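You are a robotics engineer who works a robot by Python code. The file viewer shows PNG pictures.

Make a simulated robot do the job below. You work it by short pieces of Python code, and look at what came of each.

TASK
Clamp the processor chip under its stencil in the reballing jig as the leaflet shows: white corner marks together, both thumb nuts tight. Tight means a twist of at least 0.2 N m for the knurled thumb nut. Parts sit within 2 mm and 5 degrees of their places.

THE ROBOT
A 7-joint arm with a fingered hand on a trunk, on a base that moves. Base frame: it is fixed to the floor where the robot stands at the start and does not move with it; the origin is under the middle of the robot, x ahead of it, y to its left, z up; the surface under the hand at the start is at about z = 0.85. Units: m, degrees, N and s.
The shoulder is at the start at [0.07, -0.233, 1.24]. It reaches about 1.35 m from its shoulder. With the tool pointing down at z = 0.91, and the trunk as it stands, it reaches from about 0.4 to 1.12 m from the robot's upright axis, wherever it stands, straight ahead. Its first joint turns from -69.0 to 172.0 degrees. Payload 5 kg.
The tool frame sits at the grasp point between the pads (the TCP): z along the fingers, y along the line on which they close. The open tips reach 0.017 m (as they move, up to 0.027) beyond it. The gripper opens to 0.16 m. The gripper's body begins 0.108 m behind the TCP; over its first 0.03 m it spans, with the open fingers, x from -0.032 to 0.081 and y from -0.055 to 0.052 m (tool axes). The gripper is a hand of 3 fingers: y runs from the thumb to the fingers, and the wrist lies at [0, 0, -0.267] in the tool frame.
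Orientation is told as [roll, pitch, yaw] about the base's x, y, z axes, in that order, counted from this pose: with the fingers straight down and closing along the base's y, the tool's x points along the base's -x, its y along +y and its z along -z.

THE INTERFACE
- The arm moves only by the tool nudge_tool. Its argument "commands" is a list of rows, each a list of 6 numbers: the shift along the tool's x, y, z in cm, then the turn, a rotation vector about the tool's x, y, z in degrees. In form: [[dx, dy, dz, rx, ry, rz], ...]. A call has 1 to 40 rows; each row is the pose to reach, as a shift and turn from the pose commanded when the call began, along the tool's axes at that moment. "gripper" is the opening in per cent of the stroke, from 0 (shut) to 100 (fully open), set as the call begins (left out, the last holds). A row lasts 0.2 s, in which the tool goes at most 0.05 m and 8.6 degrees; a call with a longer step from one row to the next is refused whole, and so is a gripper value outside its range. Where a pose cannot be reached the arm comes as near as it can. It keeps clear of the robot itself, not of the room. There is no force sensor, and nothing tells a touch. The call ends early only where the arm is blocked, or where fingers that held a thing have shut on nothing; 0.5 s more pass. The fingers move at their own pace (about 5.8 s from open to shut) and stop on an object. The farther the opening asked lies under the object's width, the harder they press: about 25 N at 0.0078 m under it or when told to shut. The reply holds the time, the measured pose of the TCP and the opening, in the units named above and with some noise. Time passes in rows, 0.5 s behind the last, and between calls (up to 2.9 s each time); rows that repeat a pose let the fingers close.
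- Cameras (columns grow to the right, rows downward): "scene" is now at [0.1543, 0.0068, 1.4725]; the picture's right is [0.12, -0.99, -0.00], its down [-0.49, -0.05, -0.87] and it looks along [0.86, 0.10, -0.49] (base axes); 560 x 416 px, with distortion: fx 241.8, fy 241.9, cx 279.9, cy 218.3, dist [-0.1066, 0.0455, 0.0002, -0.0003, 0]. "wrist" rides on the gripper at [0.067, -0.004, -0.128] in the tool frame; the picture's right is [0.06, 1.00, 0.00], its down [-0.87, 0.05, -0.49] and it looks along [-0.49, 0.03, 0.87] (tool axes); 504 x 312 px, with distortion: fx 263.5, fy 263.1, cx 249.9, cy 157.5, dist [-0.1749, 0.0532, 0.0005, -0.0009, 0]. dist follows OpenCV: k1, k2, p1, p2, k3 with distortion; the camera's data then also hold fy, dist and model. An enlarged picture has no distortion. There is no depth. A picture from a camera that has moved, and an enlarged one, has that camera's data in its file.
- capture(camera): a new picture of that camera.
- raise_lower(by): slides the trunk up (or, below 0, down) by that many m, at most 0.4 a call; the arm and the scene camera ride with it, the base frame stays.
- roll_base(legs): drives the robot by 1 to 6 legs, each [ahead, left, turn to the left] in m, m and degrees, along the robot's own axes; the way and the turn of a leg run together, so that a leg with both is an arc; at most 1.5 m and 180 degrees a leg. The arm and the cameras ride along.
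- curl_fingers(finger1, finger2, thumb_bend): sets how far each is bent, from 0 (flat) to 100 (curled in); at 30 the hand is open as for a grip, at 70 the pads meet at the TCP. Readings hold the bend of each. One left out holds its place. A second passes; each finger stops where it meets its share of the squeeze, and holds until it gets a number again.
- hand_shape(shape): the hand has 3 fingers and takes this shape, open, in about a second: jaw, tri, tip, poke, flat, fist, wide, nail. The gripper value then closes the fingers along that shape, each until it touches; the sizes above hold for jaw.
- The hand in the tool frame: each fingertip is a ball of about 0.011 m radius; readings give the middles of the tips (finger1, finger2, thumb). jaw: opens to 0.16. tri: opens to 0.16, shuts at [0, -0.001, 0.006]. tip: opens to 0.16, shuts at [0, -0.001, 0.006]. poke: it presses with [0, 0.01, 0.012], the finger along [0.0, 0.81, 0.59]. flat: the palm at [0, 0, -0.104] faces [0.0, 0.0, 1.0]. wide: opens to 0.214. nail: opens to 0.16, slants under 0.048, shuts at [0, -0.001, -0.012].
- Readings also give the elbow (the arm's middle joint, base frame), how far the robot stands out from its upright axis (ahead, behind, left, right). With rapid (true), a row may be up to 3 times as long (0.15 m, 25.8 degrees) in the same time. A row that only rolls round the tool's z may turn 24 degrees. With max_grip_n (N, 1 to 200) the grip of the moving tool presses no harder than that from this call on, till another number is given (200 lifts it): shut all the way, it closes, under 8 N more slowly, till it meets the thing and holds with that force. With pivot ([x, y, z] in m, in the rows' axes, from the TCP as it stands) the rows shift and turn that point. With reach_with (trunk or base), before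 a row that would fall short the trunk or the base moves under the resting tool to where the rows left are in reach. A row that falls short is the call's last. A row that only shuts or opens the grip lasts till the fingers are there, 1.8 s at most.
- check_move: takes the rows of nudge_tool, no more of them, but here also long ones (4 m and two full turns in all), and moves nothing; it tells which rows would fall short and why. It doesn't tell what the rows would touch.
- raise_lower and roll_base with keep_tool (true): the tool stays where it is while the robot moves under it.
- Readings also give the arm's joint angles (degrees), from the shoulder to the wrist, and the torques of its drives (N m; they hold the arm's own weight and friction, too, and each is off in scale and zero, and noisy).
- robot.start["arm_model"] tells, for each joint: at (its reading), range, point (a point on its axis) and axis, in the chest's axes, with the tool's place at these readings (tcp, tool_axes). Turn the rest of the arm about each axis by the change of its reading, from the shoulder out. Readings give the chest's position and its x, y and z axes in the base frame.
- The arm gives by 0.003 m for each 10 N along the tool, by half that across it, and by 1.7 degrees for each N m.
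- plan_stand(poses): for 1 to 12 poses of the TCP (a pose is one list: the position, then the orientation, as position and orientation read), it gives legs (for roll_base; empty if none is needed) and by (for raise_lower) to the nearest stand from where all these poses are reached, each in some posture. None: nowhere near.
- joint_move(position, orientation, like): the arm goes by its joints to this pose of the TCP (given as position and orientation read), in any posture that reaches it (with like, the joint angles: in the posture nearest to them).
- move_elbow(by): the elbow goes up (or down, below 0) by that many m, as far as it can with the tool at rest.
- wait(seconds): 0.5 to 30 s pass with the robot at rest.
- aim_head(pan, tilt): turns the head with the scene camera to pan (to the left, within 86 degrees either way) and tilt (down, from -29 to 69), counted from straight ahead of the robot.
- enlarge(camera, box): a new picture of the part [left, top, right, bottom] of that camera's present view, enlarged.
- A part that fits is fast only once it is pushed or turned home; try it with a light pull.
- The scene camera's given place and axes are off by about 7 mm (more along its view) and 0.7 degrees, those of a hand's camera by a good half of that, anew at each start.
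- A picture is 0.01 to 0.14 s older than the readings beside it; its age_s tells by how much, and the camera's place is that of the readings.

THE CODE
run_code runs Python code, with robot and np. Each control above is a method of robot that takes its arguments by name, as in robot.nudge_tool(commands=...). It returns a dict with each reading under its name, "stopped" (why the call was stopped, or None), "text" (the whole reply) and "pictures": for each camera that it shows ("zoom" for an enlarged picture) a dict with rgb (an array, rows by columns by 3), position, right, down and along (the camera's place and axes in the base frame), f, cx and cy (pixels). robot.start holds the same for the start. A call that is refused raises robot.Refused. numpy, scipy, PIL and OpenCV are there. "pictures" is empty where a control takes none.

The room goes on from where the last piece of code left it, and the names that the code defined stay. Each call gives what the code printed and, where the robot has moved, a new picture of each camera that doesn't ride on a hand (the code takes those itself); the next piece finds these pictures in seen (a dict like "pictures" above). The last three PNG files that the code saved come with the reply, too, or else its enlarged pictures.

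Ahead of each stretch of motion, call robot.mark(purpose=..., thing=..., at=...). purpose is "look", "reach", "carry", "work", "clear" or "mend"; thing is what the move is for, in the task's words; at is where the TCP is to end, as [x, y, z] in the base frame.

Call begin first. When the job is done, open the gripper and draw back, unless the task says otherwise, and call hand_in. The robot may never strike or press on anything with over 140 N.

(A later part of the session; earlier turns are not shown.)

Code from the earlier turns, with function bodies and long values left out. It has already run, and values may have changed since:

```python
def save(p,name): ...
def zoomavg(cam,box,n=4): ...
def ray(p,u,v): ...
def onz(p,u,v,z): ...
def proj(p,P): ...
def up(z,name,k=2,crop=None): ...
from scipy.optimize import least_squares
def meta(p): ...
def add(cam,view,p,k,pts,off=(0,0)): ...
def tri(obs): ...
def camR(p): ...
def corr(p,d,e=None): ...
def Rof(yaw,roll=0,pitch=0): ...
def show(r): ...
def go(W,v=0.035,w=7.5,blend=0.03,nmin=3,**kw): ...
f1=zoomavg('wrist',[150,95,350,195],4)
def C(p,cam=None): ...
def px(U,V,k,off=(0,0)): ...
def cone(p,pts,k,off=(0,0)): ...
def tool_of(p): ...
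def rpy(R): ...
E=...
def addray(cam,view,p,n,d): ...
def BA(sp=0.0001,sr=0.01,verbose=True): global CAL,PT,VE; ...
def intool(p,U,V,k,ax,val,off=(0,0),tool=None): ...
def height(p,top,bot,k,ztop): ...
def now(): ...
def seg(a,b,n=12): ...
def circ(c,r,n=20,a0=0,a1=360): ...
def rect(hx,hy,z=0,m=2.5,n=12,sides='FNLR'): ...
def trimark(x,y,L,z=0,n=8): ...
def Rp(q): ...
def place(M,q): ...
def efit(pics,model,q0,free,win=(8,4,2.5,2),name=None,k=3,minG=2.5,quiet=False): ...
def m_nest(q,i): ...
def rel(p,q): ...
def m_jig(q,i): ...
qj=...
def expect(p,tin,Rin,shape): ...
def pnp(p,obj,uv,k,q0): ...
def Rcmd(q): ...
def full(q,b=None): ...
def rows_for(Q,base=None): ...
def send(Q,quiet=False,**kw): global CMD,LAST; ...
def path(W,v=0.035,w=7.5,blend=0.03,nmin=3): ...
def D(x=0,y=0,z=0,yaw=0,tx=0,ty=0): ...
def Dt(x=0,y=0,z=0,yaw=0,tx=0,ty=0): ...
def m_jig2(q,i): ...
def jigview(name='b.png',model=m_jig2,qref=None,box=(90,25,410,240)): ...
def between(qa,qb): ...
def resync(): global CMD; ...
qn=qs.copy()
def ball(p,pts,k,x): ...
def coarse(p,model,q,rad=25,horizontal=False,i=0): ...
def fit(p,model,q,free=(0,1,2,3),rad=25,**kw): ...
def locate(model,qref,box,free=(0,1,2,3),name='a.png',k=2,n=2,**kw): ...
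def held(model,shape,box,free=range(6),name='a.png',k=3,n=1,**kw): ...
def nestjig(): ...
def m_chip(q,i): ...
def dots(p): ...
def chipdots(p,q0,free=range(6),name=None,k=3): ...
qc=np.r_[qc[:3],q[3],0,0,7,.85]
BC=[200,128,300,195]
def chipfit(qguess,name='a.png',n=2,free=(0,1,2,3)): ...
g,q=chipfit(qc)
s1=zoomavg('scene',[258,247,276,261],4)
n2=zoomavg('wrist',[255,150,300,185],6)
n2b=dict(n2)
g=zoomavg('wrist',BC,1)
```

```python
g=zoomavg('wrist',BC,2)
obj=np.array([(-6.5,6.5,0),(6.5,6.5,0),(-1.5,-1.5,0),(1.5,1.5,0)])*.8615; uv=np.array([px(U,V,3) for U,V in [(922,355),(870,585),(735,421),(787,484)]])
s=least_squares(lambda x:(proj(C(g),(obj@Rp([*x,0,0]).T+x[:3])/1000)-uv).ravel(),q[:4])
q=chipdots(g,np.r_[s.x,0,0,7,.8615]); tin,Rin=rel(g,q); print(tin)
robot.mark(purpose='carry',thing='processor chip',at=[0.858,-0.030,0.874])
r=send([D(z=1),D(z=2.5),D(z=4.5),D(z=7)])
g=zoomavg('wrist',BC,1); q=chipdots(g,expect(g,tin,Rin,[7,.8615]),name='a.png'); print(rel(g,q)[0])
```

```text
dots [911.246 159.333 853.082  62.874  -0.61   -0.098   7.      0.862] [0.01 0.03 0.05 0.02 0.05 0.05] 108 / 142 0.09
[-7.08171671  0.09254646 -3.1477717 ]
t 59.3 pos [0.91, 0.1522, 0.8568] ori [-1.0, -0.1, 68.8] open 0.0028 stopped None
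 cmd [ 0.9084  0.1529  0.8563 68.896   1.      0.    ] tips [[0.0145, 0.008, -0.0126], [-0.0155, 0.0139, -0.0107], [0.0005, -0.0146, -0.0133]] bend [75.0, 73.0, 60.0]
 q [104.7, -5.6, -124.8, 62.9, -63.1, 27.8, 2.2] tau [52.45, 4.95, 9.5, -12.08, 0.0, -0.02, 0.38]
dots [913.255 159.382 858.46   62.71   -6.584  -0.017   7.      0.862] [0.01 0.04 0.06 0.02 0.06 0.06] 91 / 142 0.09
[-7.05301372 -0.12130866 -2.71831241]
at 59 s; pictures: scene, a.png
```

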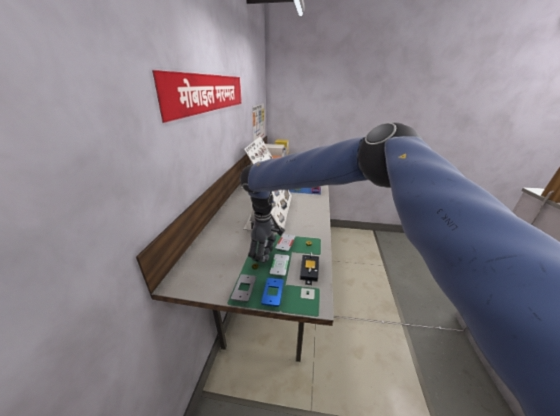

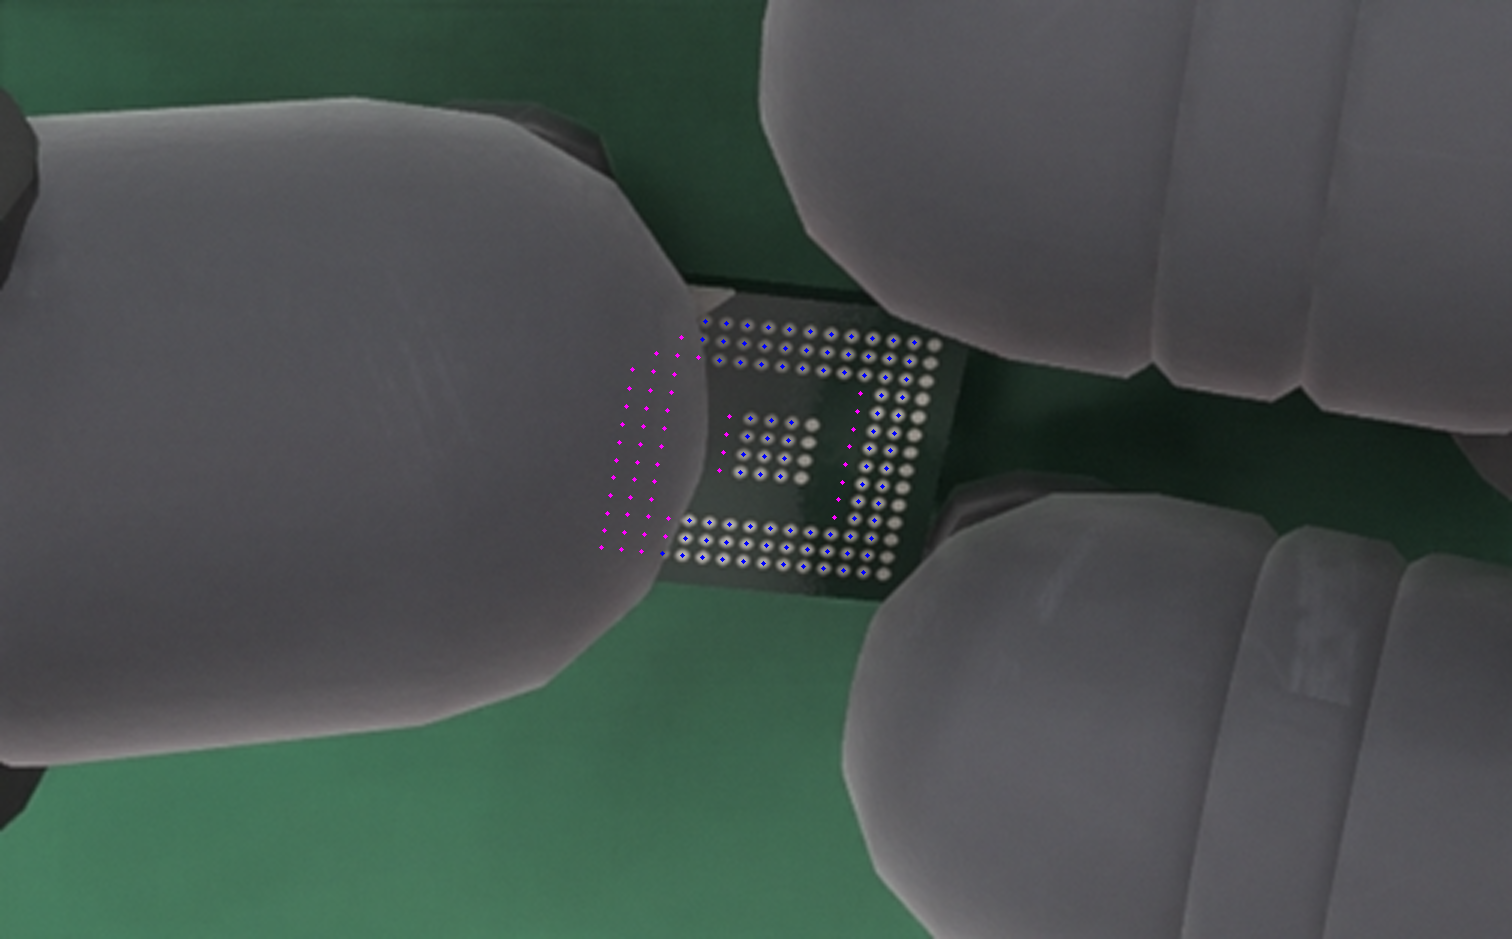

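```python
import io,contextlib
def chipmulti(g,q0,name='a.png',k=3,free=range(6),rng=2):
    best=None
    for i in range(-rng,rng+1):
        for j in range(-rng,rng+1):
            qq=np.array(q0,float); qq[:3]+=Rp(qq)@np.array([i,j,0])*.8615; buf=io.StringIO()
            try:
                with contextlib.redirect_stdout(buf): qq=chipdots(g,qq,(0,1,3)); qq=chipdots(g,qq,free)
            except Exception: continue
            n=int(buf.getvalue().split()[-4])
            if best is None or n>best[0]: best=(n,qq)
    return chipdots(g,best[1],free,name=name,k=k)
def chipheld(name='a.png',k=2):
    g=zoomavg('wrist',BC,2); q=chipmulti(g,expect(g,tin,Rin,[7,.8615]),name,k); print('in tool',rel(g,q)[0].round(2)); return g,q
g,q=chipheld(); tin,Rin=rel(g,q)
r=go([[.906,.146,.878,66],[.892,.09,.884,45,0]],v=.009,w=5,blend=.012)
g,q=chipheld()
if not r['stopped'] and np.linalg.norm(rel(g,q)[0]-tin)<0.5:
    tin,Rin=rel(g,q)
    r=go([[.878,.04,.904,25,-1],[.858,-.0305,.904,3.25,-2],[.858,-.0305,.879,3.25,-2]],v=.011,w=5,blend=.012)
    g,q=chipheld()
    gj=zoomavg('wrist',[90,25,410,240],3); qjj=fit(gj,m_jig2,qj,name='b.png'); print(between(q,qjj).round(2))
```

```text
dots [912.478 159.729 858.444  62.719  -6.546   0.06    7.      0.862] [0.01 0.03 0.05 0.02 0.05 0.05] 108 / 142 0.09
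in tool [-7.1   0.73 -2.72]
t 62.4 pos [0.8935, 0.0897, 0.8841] ori [0.0, 0.1, 44.8] open 0.0027 stopped None
 cmd [ 0.892  0.09   0.884 45.     0.     0.   ] tips [[0.0145, 0.008, -0.0126], [-0.0148, 0.0133, -0.0114], [-0.0001, -0.0151, -0.012]] bend [75.0, 73.0, 60.0]
 q [105.7, 2.5, -119.4, 70.6, -67.8, 23.8, 24.0] tau [53.54, 2.98, 11.24, -10.16, -0.03, 0.0, 0.39]
dots [898.351  95.698 887.085  38.73    4.936   0.002   7.      0.862] [0.03 0.04 0.09 0.02 0.09 0.08] 74 / 142 0.11
in tool [-7.42  2.12 -2.92]
at 62 s; pictures: scene, a.png
```

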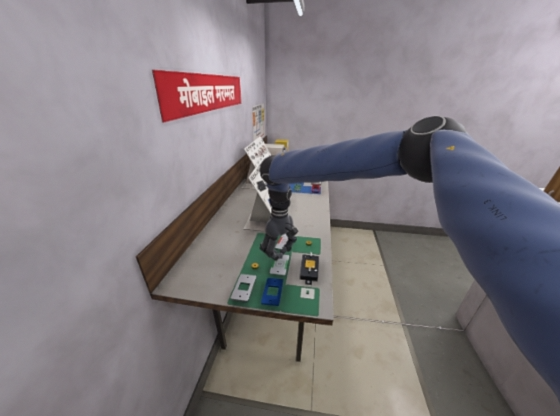

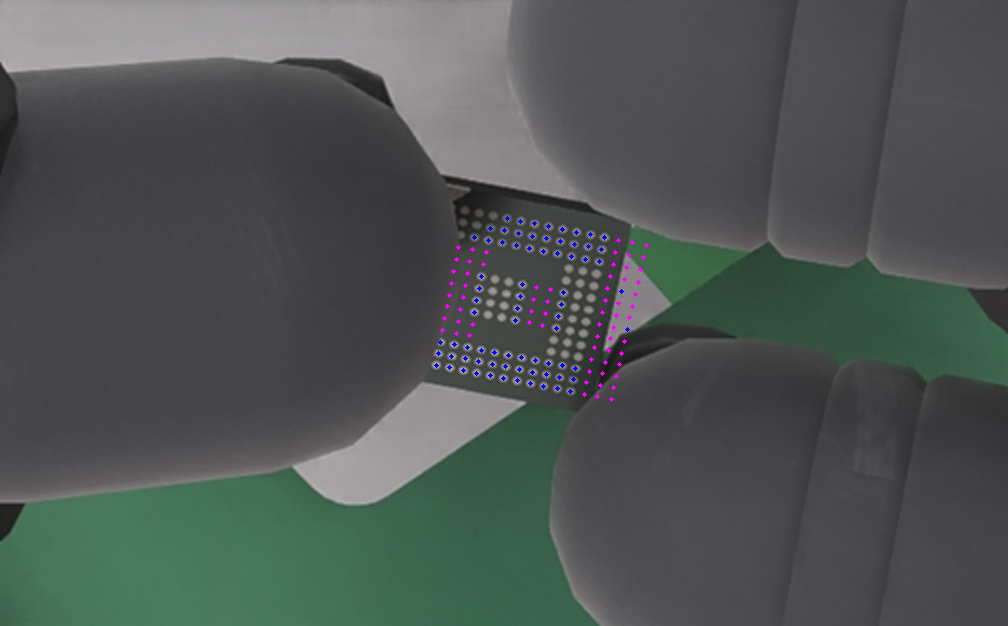

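```python
def chipheld(name='a.png',k=2):
    g=zoomavg('wrist',BC,1)
    with contextlib.redirect_stdout(io.StringIO()): q=chipmulti(g,expect(g,tin,Rin,[7,.8615]),None,k,rng=1)
    q=chipmulti(g,q,name,k,rng=4); print('in tool',rel(g,q)[0].round(2)); return g,q
g,q=chipheld(); tin,Rin=rel(g,q)
r=go([[.878,.04,.904,25,0],[.858,-.0298,.904,3.25,0],[.858,-.0298,.879,3.25,0]],v=.011,w=5,blend=.012)
g,q=chipheld()
gj=zoomavg('wrist',[90,25,410,240],2); qjj=fit(gj,m_jig2,qj,name='b.png'); print(between(q,qjj).round(2))
```

```text
dots [898.873  92.347 890.931  38.986  -7.533   2.226   7.      0.862] [0.17 0.21 0.47 0.14 0.59 0.51] 59 / 142 0.49
in tool [-5.43 -0.63 -6.76]
t 66.5 pos [0.8587, -0.0299, 0.8784] ori [0.1, 0.0, 3.3] open 0.0027 stopped None
 cmd [ 0.858  -0.0298  0.879   3.25    0.      0.    ] tips [[0.0145, 0.008, -0.0126], [-0.0148, 0.0133, -0.0114], [-0.0001, -0.0151, -0.012]] bend [75.0, 73.0, 60.0]
 q [105.5, 16.1, -116.1, 84.3, -69.7, 16.6, 64.6] tau [51.46, -0.7, 12.98, -7.08, 0.15, -0.13, 0.42]
dots [862.757 -30.663 884.662  -2.596  -7.621   2.355   7.      0.862] [0.24 0.04 0.42 0.14 0.55 0.48] 64 / 142 0.49
in tool [-4.53 -0.43 -6.86]
fit [865.71 -29.19 869.89  -2.89   0.     0.    62.01  33.01  20.51  17.55  29.08  25.66   8.7 ] sd [0.01 0.02 0.03 0.02] inl 94/96 rms 0.15
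[-2.87 -1.62 14.77  0.29 -7.62  2.36]
at 67 s; pictures: scene, a.png, b.png
```

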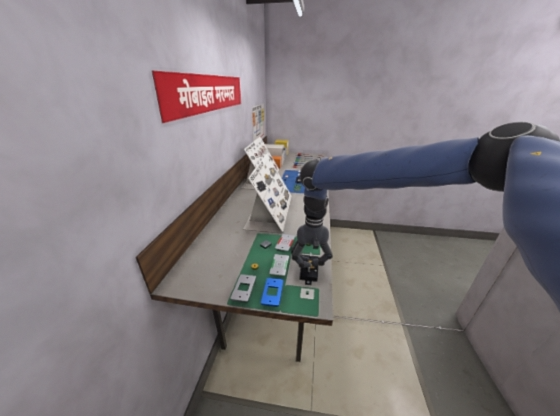

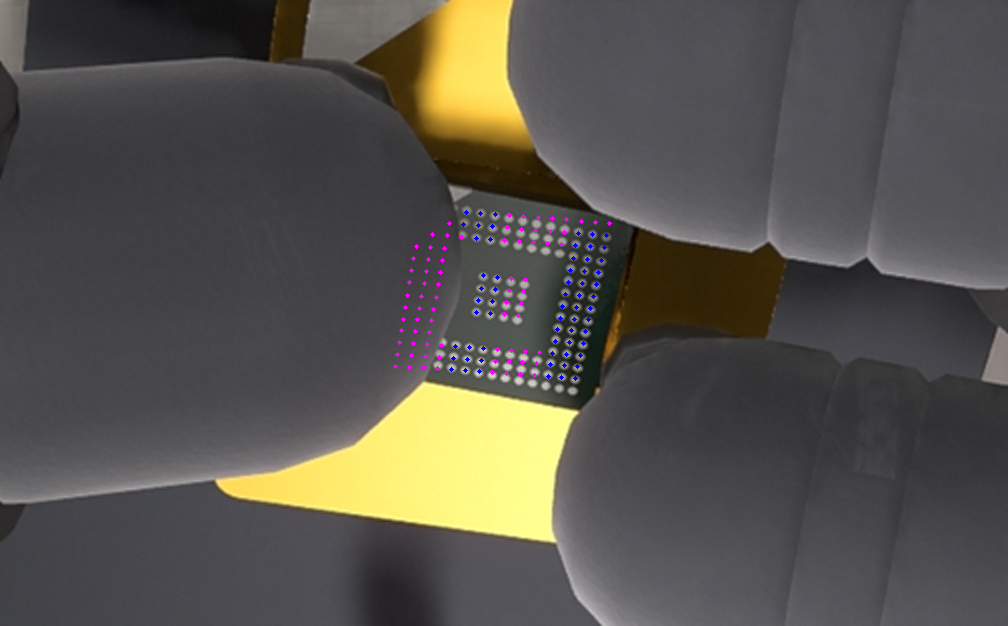

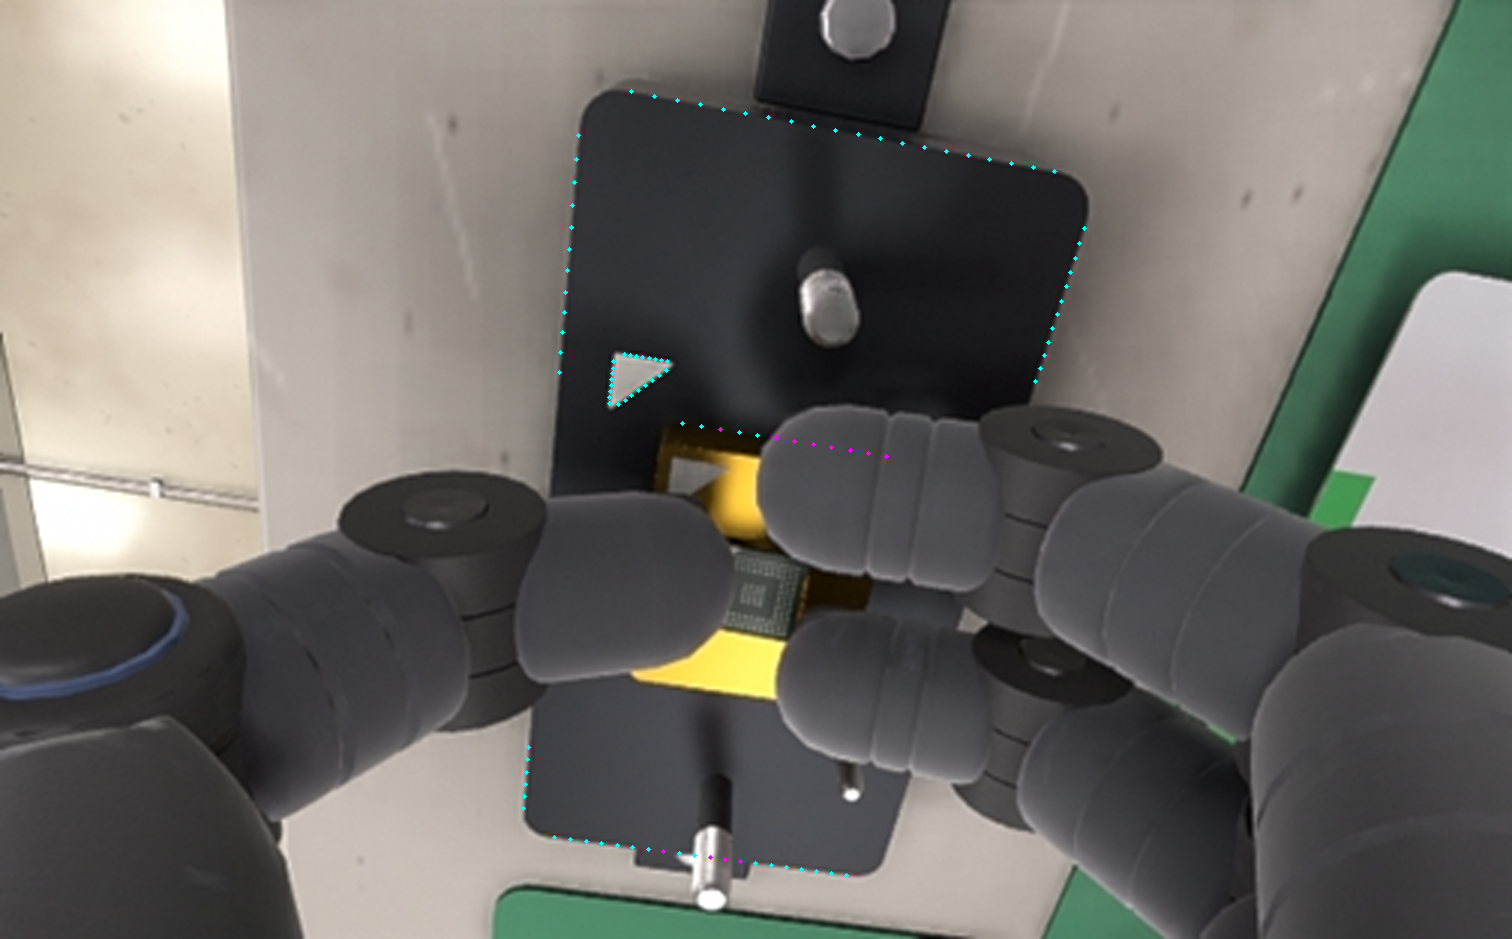

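```python
tin=np.array([-7.2,-.4,-2.7]); T,R=tool_of(g); Rin=R.T@Rp([0,0,0,-2.8,4.9,0])
def chipheld(name='a.png',k=3):
    g=zoomavg('wrist',BC,3); q0=expect(g,tin,Rin,[7,.8615]); best=None
    for dr in (0,-4,4,-8):
        buf=io.StringIO(); qq=q0.copy(); qq[4]+=dr
        with contextlib.redirect_stdout(buf): qq=chipmulti(g,qq,None,rng=1)
        n=int(buf.getvalue().split()[-4])
        if best is None or n>best[0]: best=(n,qq)
        if n>=100: break
    q=chipmulti(g,best[1],name,k,rng=2); print('in tool',rel(g,q)[0].round(2)); return g,q
def m_nest2(q,i): return np.vstack([seg((20,-14,0),(20,4,0),14),seg((-17,-17,0),(-13,-17,0),6),seg((-3,17,0),(1,17,0),8),seg((-20,-14,0),(-20,-4,0),8),seg((-18.14,-14,0),(-18.14,-9,0),6),seg((-17.5,-15.1,0),(-14,-15.1,0),6)])
def chipnest():
    g,q=chipheld(); g2=zoomavg('wrist',[190,108,310,196],3)
    gj=zoomavg('wrist',[90,25,410,240],2); qjj=fit(gj,m_jig2,qj)
    q0=np.r_[qjj[:3]+Rp(qjj)@np.array([.55,-.36,6.1]),qjj[3],0,0,qn[6:]]
    qq=efit([g2],m_nest2,q0,(0,1,3),win=(3,2,2),name='b.png'); print('nest in jig',between(qq,qjj).round(2))
    b=between(q,qq); print('chip in nest',b.round(2)); return g,q,b
g,q,b=chipnest(); tin,Rin=rel(g,q)
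s1=zoomavg('scene',[300,254,322,272],4); up(s1,'c.png',2)
```

```text
dots [865.291 -30.412 880.615  -2.849   4.788   0.156   7.      0.862] [0.03 0.   0.05 0.01 0.05 0.05] 106 / 142 0.07
in tool [-7.07 -0.33 -2.81]
fit [865.71 -29.19 869.89  -2.89   0.     0.    62.01  33.01  20.51  17.55  29.08  25.66   8.7 ] sd [0.01 0.02 0.03 0.02] inl 94/96 rms 0.15
fit [866.22 -29.63 875.99  -2.83   0.     0.    19.98  17.02  18.14  15.1    8.25] sd [0.02 0.03 0.12] inl 46/48 rms 0.32
nest in jig [ 0.53 -0.41  6.1   0.06  0.    0.  ]
chip in nest [-0.89 -0.82  4.63 -0.02  4.79  0.16]
at 67 s; pictures: a.png, b.png, c.png
```

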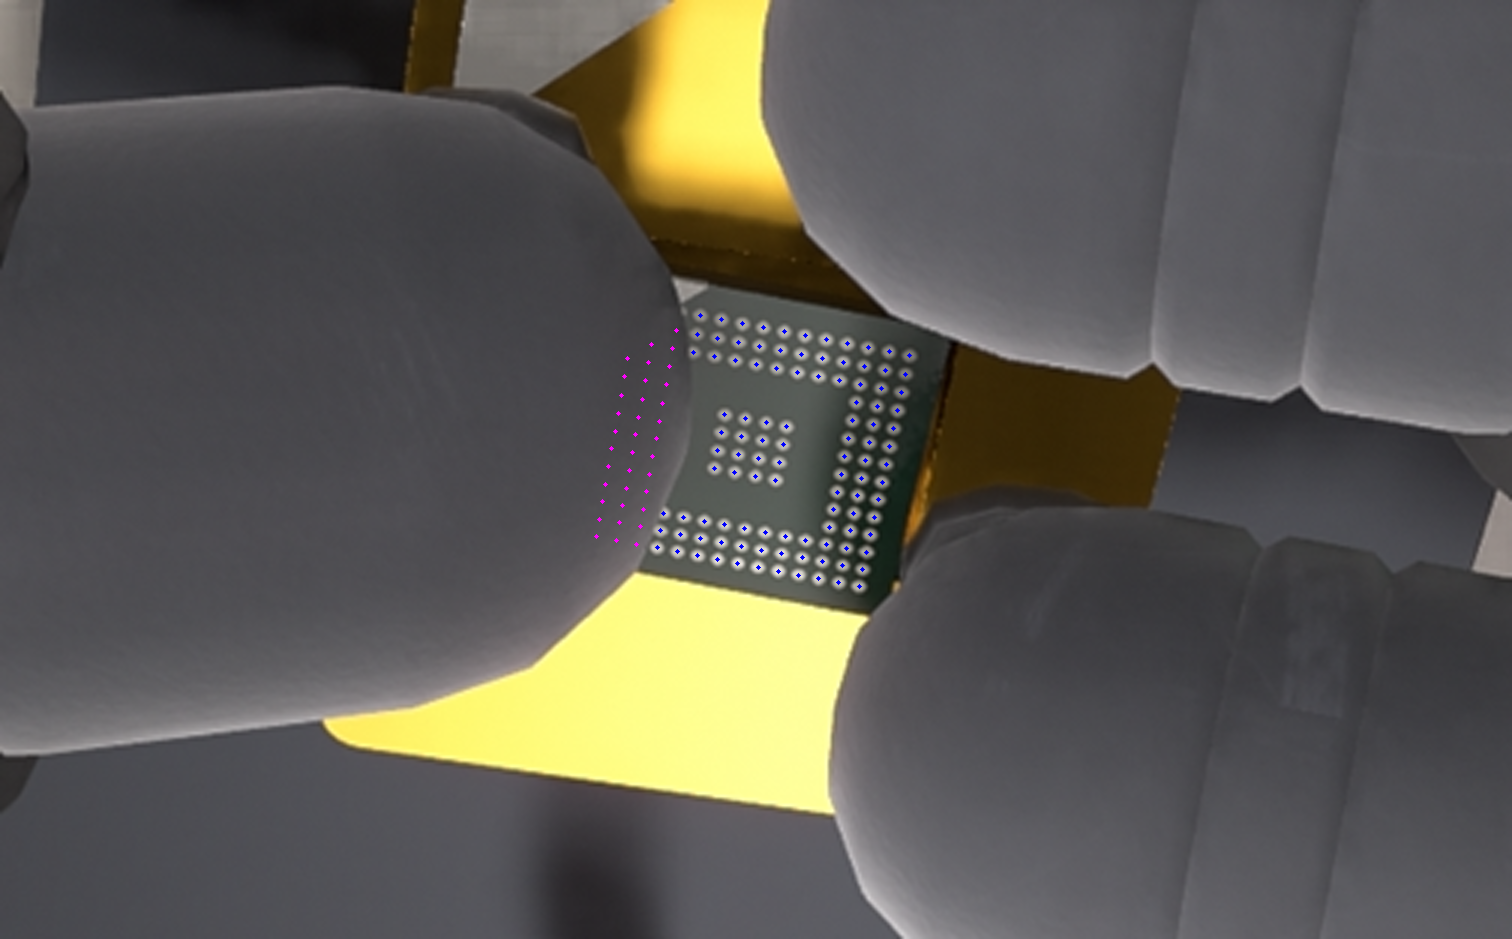

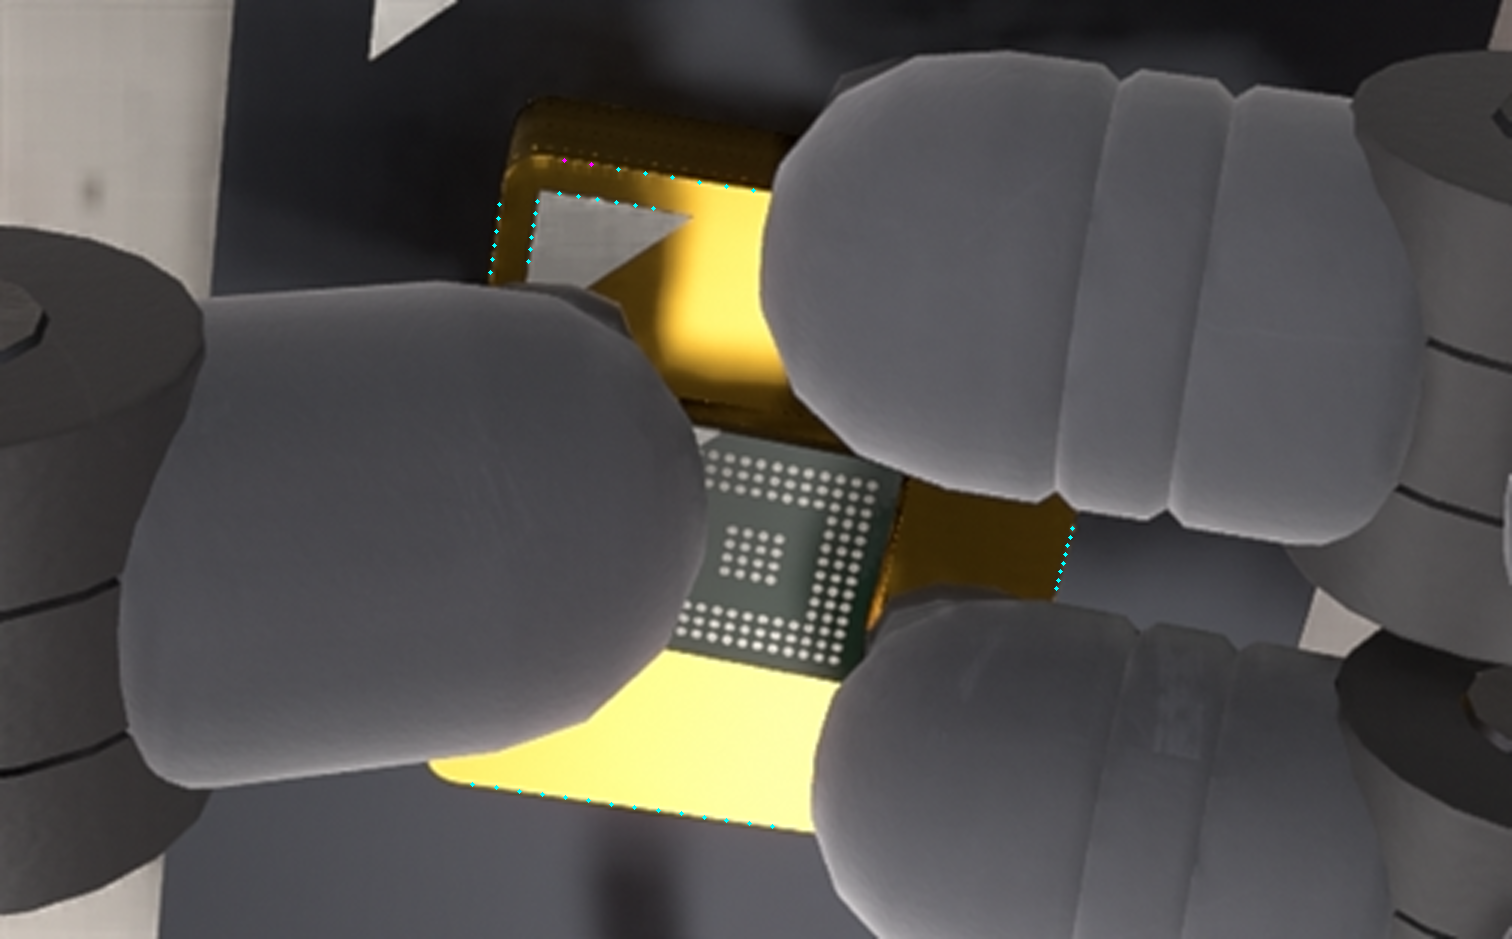

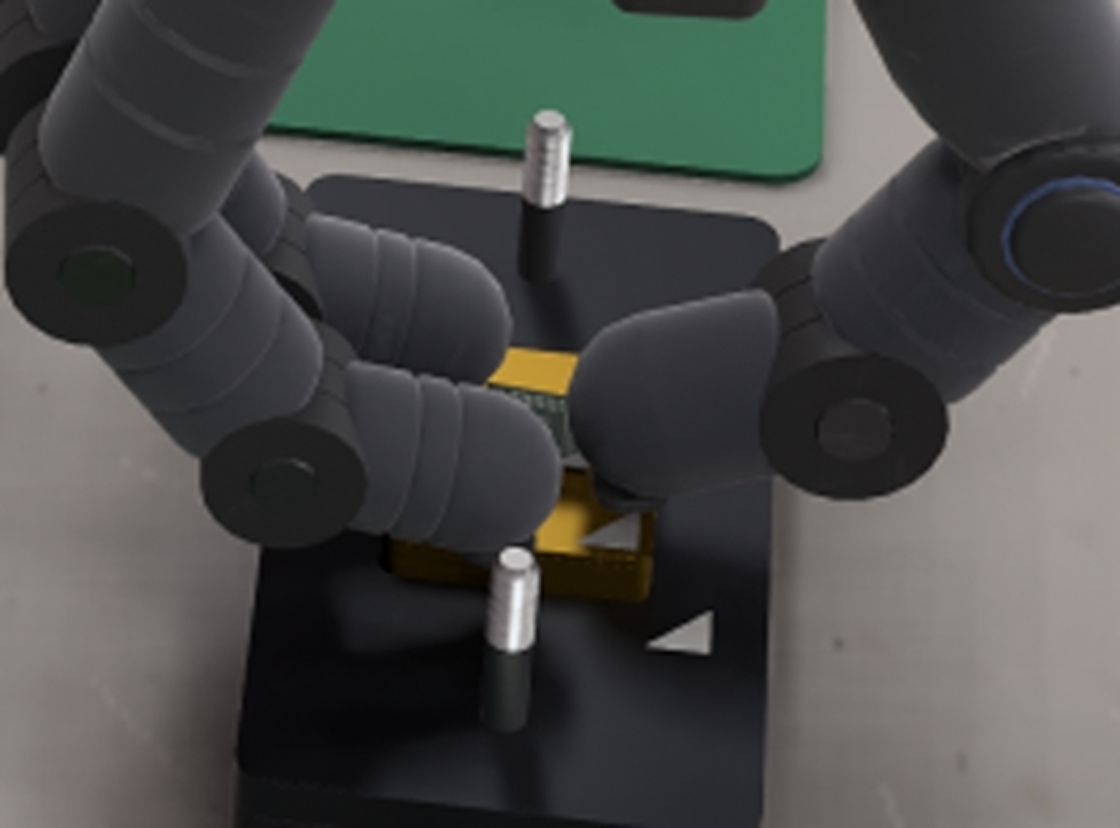

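```python
send([D(.6,.45,-1.2),D(.9,.65,-2.1)])
g,q,b=chipnest(); tin,Rin=rel(g,q)
```

```text
t 67.1 pos [0.8592, -0.0286, 0.8771] ori [0.1, 0.0, 3.3] open 0.0025 stopped None
 cmd [ 0.8589 -0.0292  0.8769  3.25    0.      0.    ] tips [[0.0145, 0.008, -0.0126], [-0.0147, 0.0133, -0.0112], [0.0, -0.0151, -0.0116]] bend [75.0, 73.0, 60.0]
 q [105.3, 16.0, -116.1, 84.1, -69.6, 16.6, 64.5] tau [51.92, 0.22, 13.11, -6.64, 0.18, -0.19, 0.48]
dots [866.524 -28.239 879.627  -2.89    3.561   0.25    7.      0.862] [0.03 0.   0.05 0.01 0.05 0.04] 106 / 142 0.07
in tool [-7.06 -0.14 -2.75]
fit [866.03 -28.48 870.52  -2.98   0.     0.    62.01  33.01  20.51  17.55  29.08  25.66   8.7 ] sd [0.02 0.02 0.04 0.03] inl 97/97 rms 0.21
fit [866.53 -28.92 876.62  -2.98   0.     0.    19.98  17.02  18.14  15.1    8.25] sd [0.02 0.04 0.14] inl 48/48 rms 0.35
nest in jig [ 0.52 -0.41  6.1  -0.    0.    0.  ]
chip in nest [-0.04  0.68  3.01  0.09  3.56  0.25]
at 67 s; pictures: scene, a.png, b.png
```

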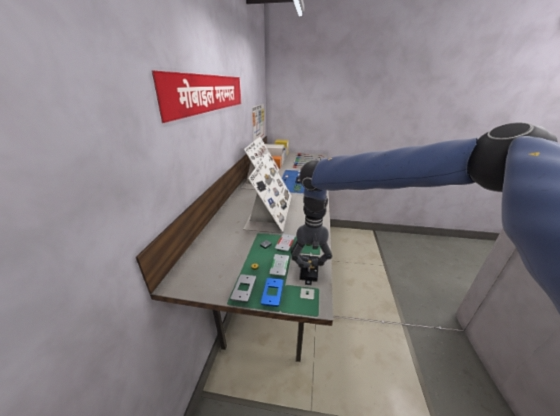

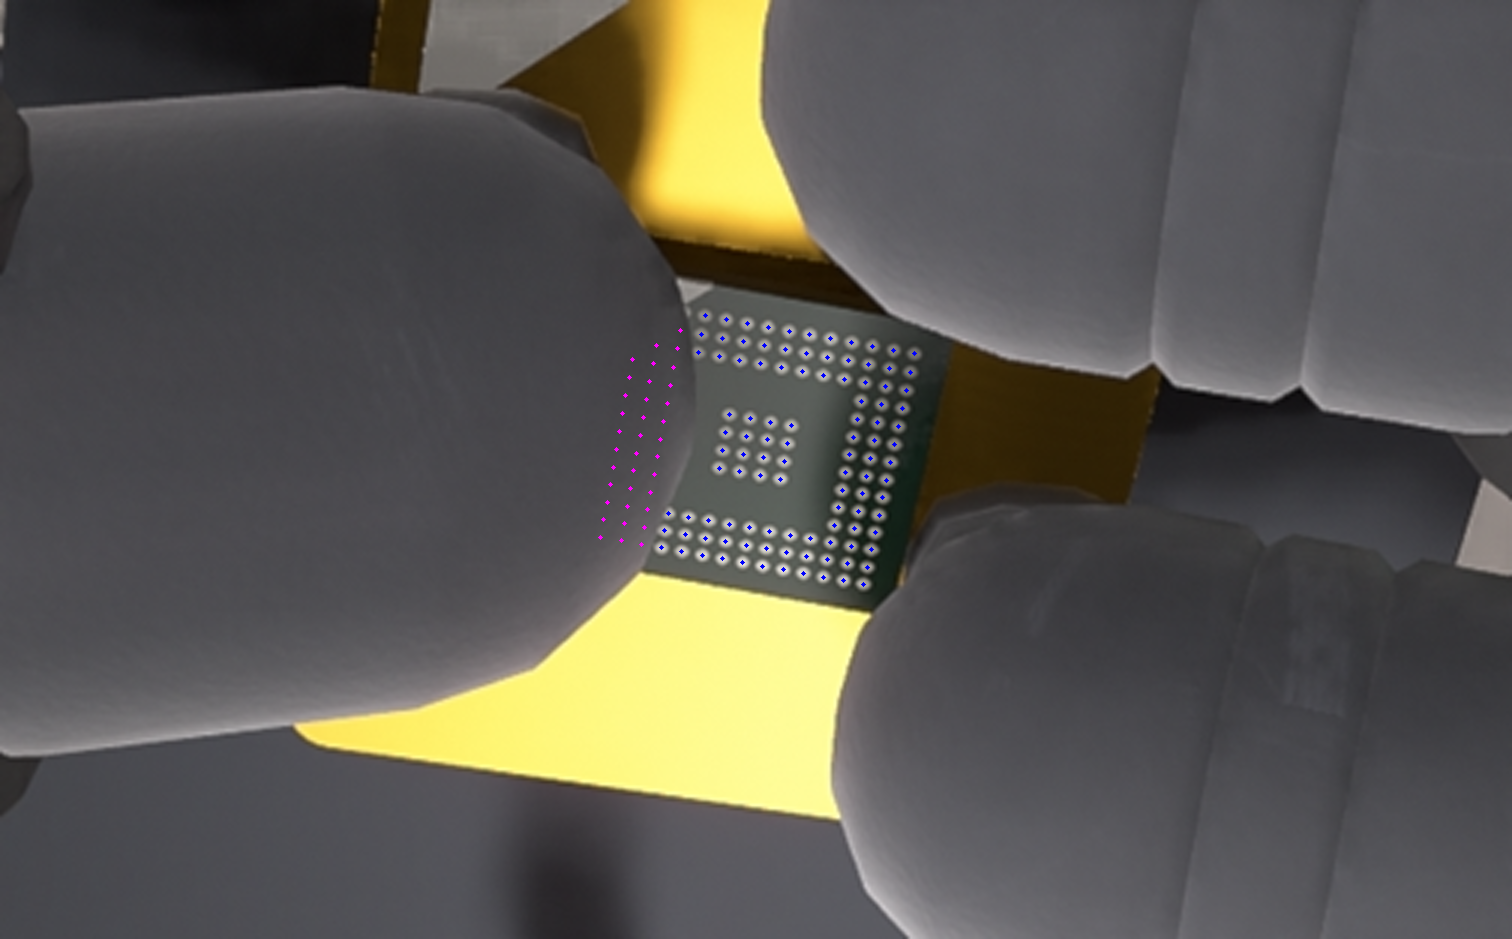

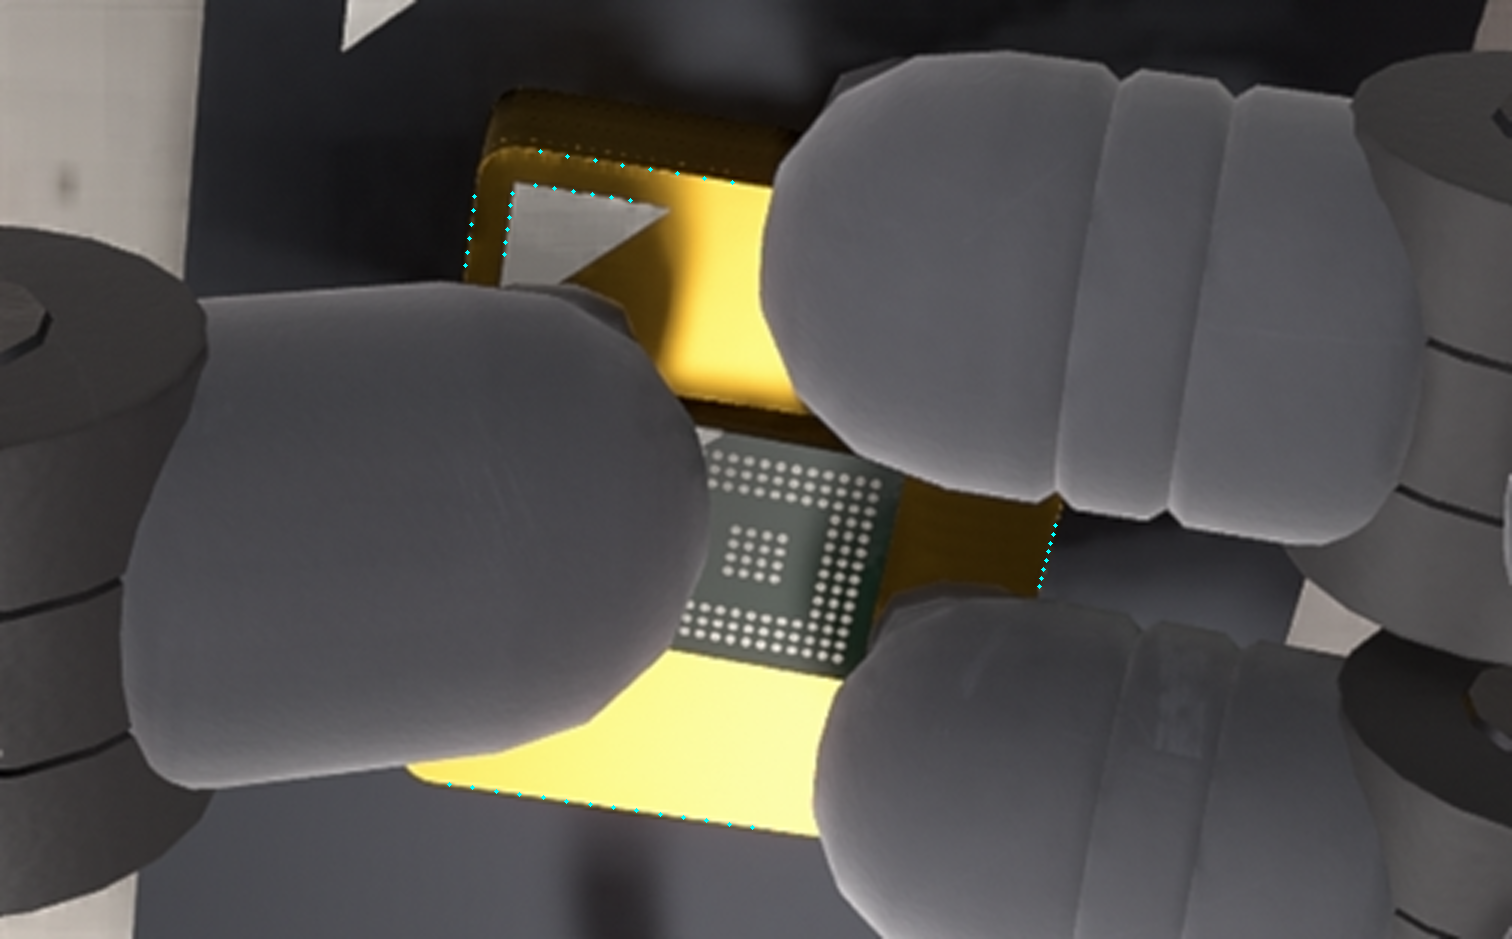

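```python
send([D(0,-.35,-.5),D(0,-.5,-1.0),D(0,-.5,-1.2)])
g,q,b=chipnest(); tin,Rin=rel(g,q)
```

```text
t 67.9 pos [0.8605, -0.0311, 0.8757] ori [0.1, 0.0, 3.3] open 0.0024 stopped None
 cmd [ 0.8589 -0.0296  0.8757  3.25    0.      0.    ] tips [[0.0145, 0.008, -0.0126], [-0.0161, 0.0144, -0.0101], [0.0002, -0.0145, -0.0128]] bend [75.0, 72.0, 60.0]
 q [105.3, 16.1, -116.2, 84.1, -69.6, 16.5, 64.5] tau [51.33, -0.16, 12.81, -6.71, 0.14, -0.14, 0.39]
dots [867.471 -28.423 877.606  -2.976  -6.566   0.379   7.      0.862] [0.03 0.01 0.06 0.02 0.05 0.05] 105 / 142 0.09
in tool [-7.08  1.32 -2.37]
fit [867.06 -28.94 869.65  -2.95   0.     0.    62.01  33.01  20.51  17.55  29.08  25.66   8.7 ] sd [0.02 0.02 0.04 0.02] inl 94/96 rms 0.18
fit [867.55 -29.31 875.75  -2.75   0.     0.    19.98  17.02  18.14  15.1    8.25] sd [0.03 0.05 0.17] inl 45/47 rms 0.35
nest in jig [ 0.5  -0.34  6.1   0.21  0.    0.  ]
chip in nest [-0.12  0.88  1.86 -0.23 -6.57  0.38]
at 68 s; pictures: scene, a.png, b.png
```

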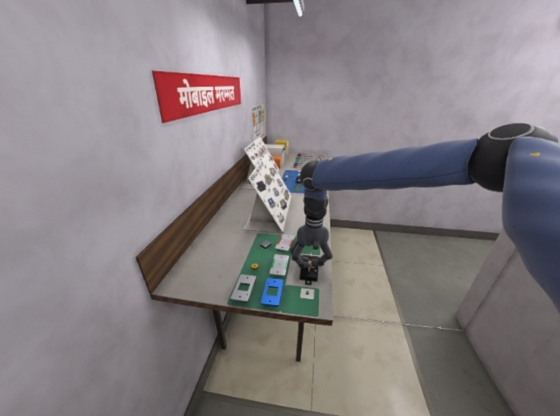

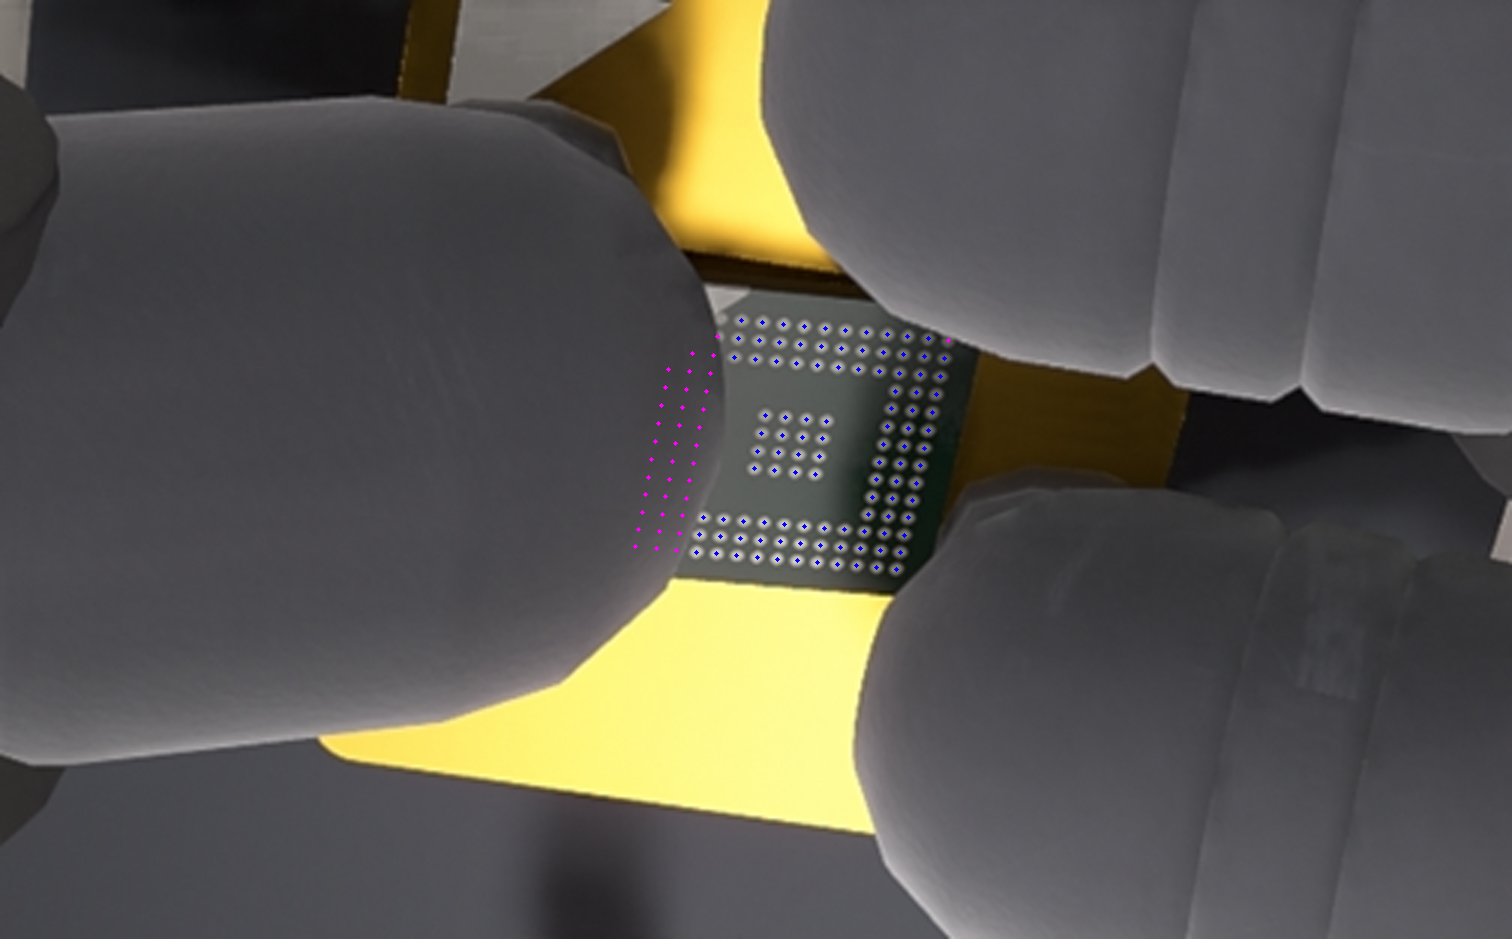

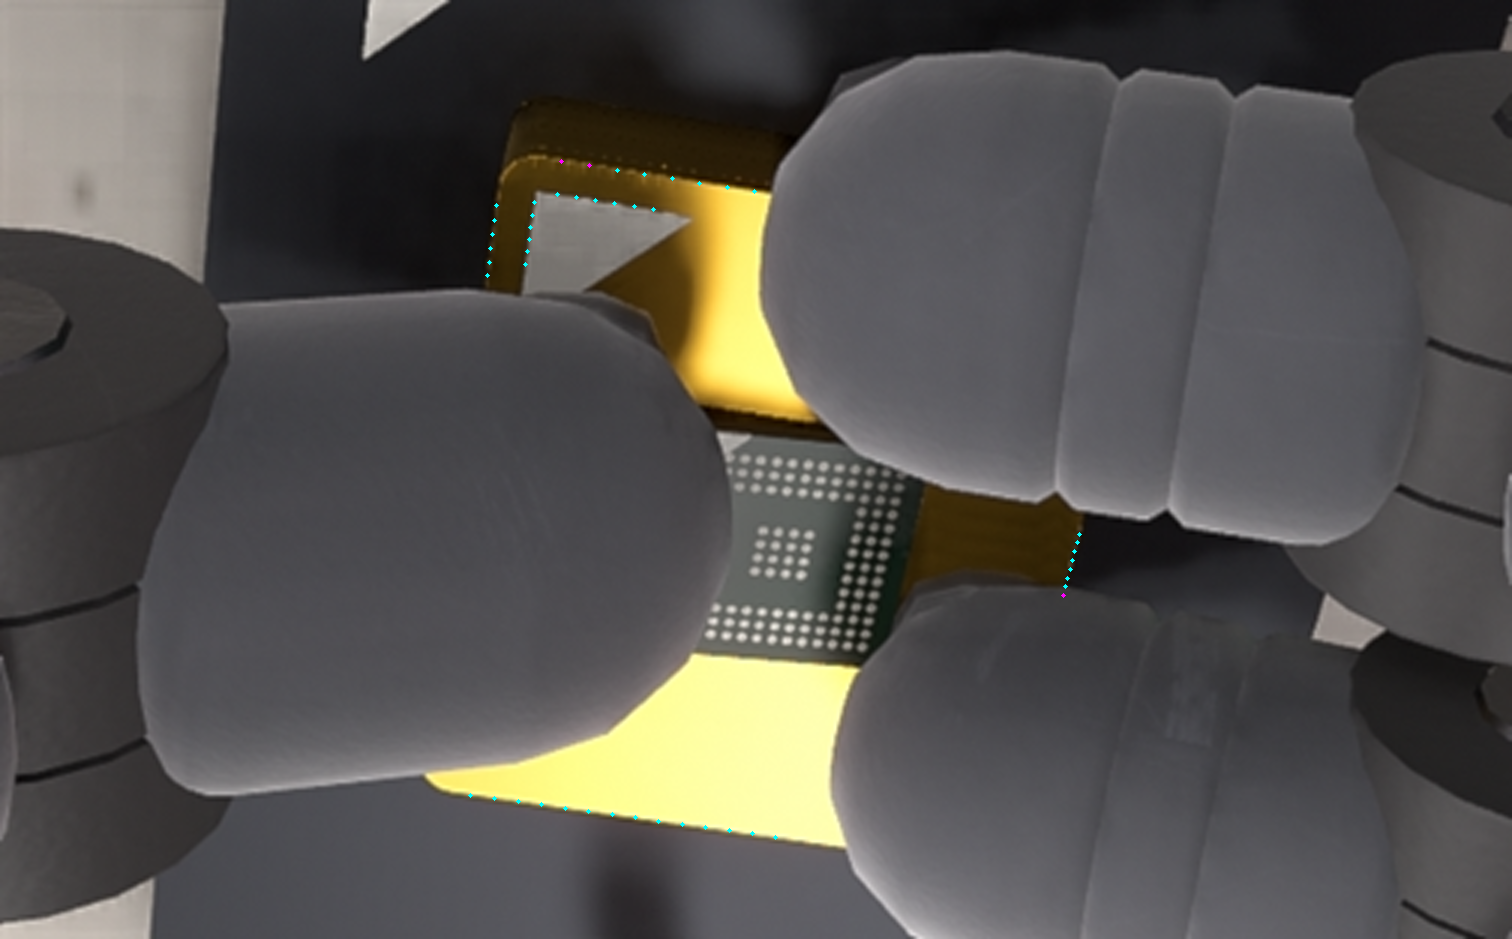

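```python
send([D(.05,-.1,-.7),D(.05,-.1,-1.1)])
g,q,b=chipnest(); tin,Rin=rel(g,q)
```

```text
t 68.6 pos [0.8605, -0.0308, 0.8757] ori [0.1, -0.1, 3.3] open 0.0018 stopped None
 cmd [ 0.859  -0.0298  0.8746  3.25    0.      0.    ] tips [[0.0145, 0.008, -0.0126], [-0.0161, 0.0144, -0.0101], [-0.0004, -0.0146, -0.0119]] bend [75.0, 73.0, 60.0]
 q [105.2, 16.1, -116.2, 84.1, -69.5, 16.4, 64.5] tau [50.03, -0.05, 12.11, -6.29, -0.06, -0.1, 0.39]
dots [866.797 -29.774 877.826  -2.892  -0.953   0.216   7.      0.862] [0.04 0.01 0.06 0.02 0.06 0.06] 106 / 142 0.1
in tool [-7.05  0.69 -2.2 ]
fit [866.39 -29.79 870.65  -2.92   0.     0.    62.01  33.01  20.51  17.55  29.08  25.66   8.7 ] sd [0.02 0.02 0.04 0.02] inl 95/96 rms 0.18
fit [866.86 -30.19 876.75  -2.78   0.     0.    19.98  17.02  18.14  15.1    8.25] sd [0.02 0.02 0.11] inl 46/47 rms 0.33
nest in jig [ 0.49 -0.37  6.1   0.13  0.    0.  ]
chip in nest [-0.08  0.41  1.07 -0.11 -0.95  0.22]
at 69 s; pictures: scene, a.png, b.png
```

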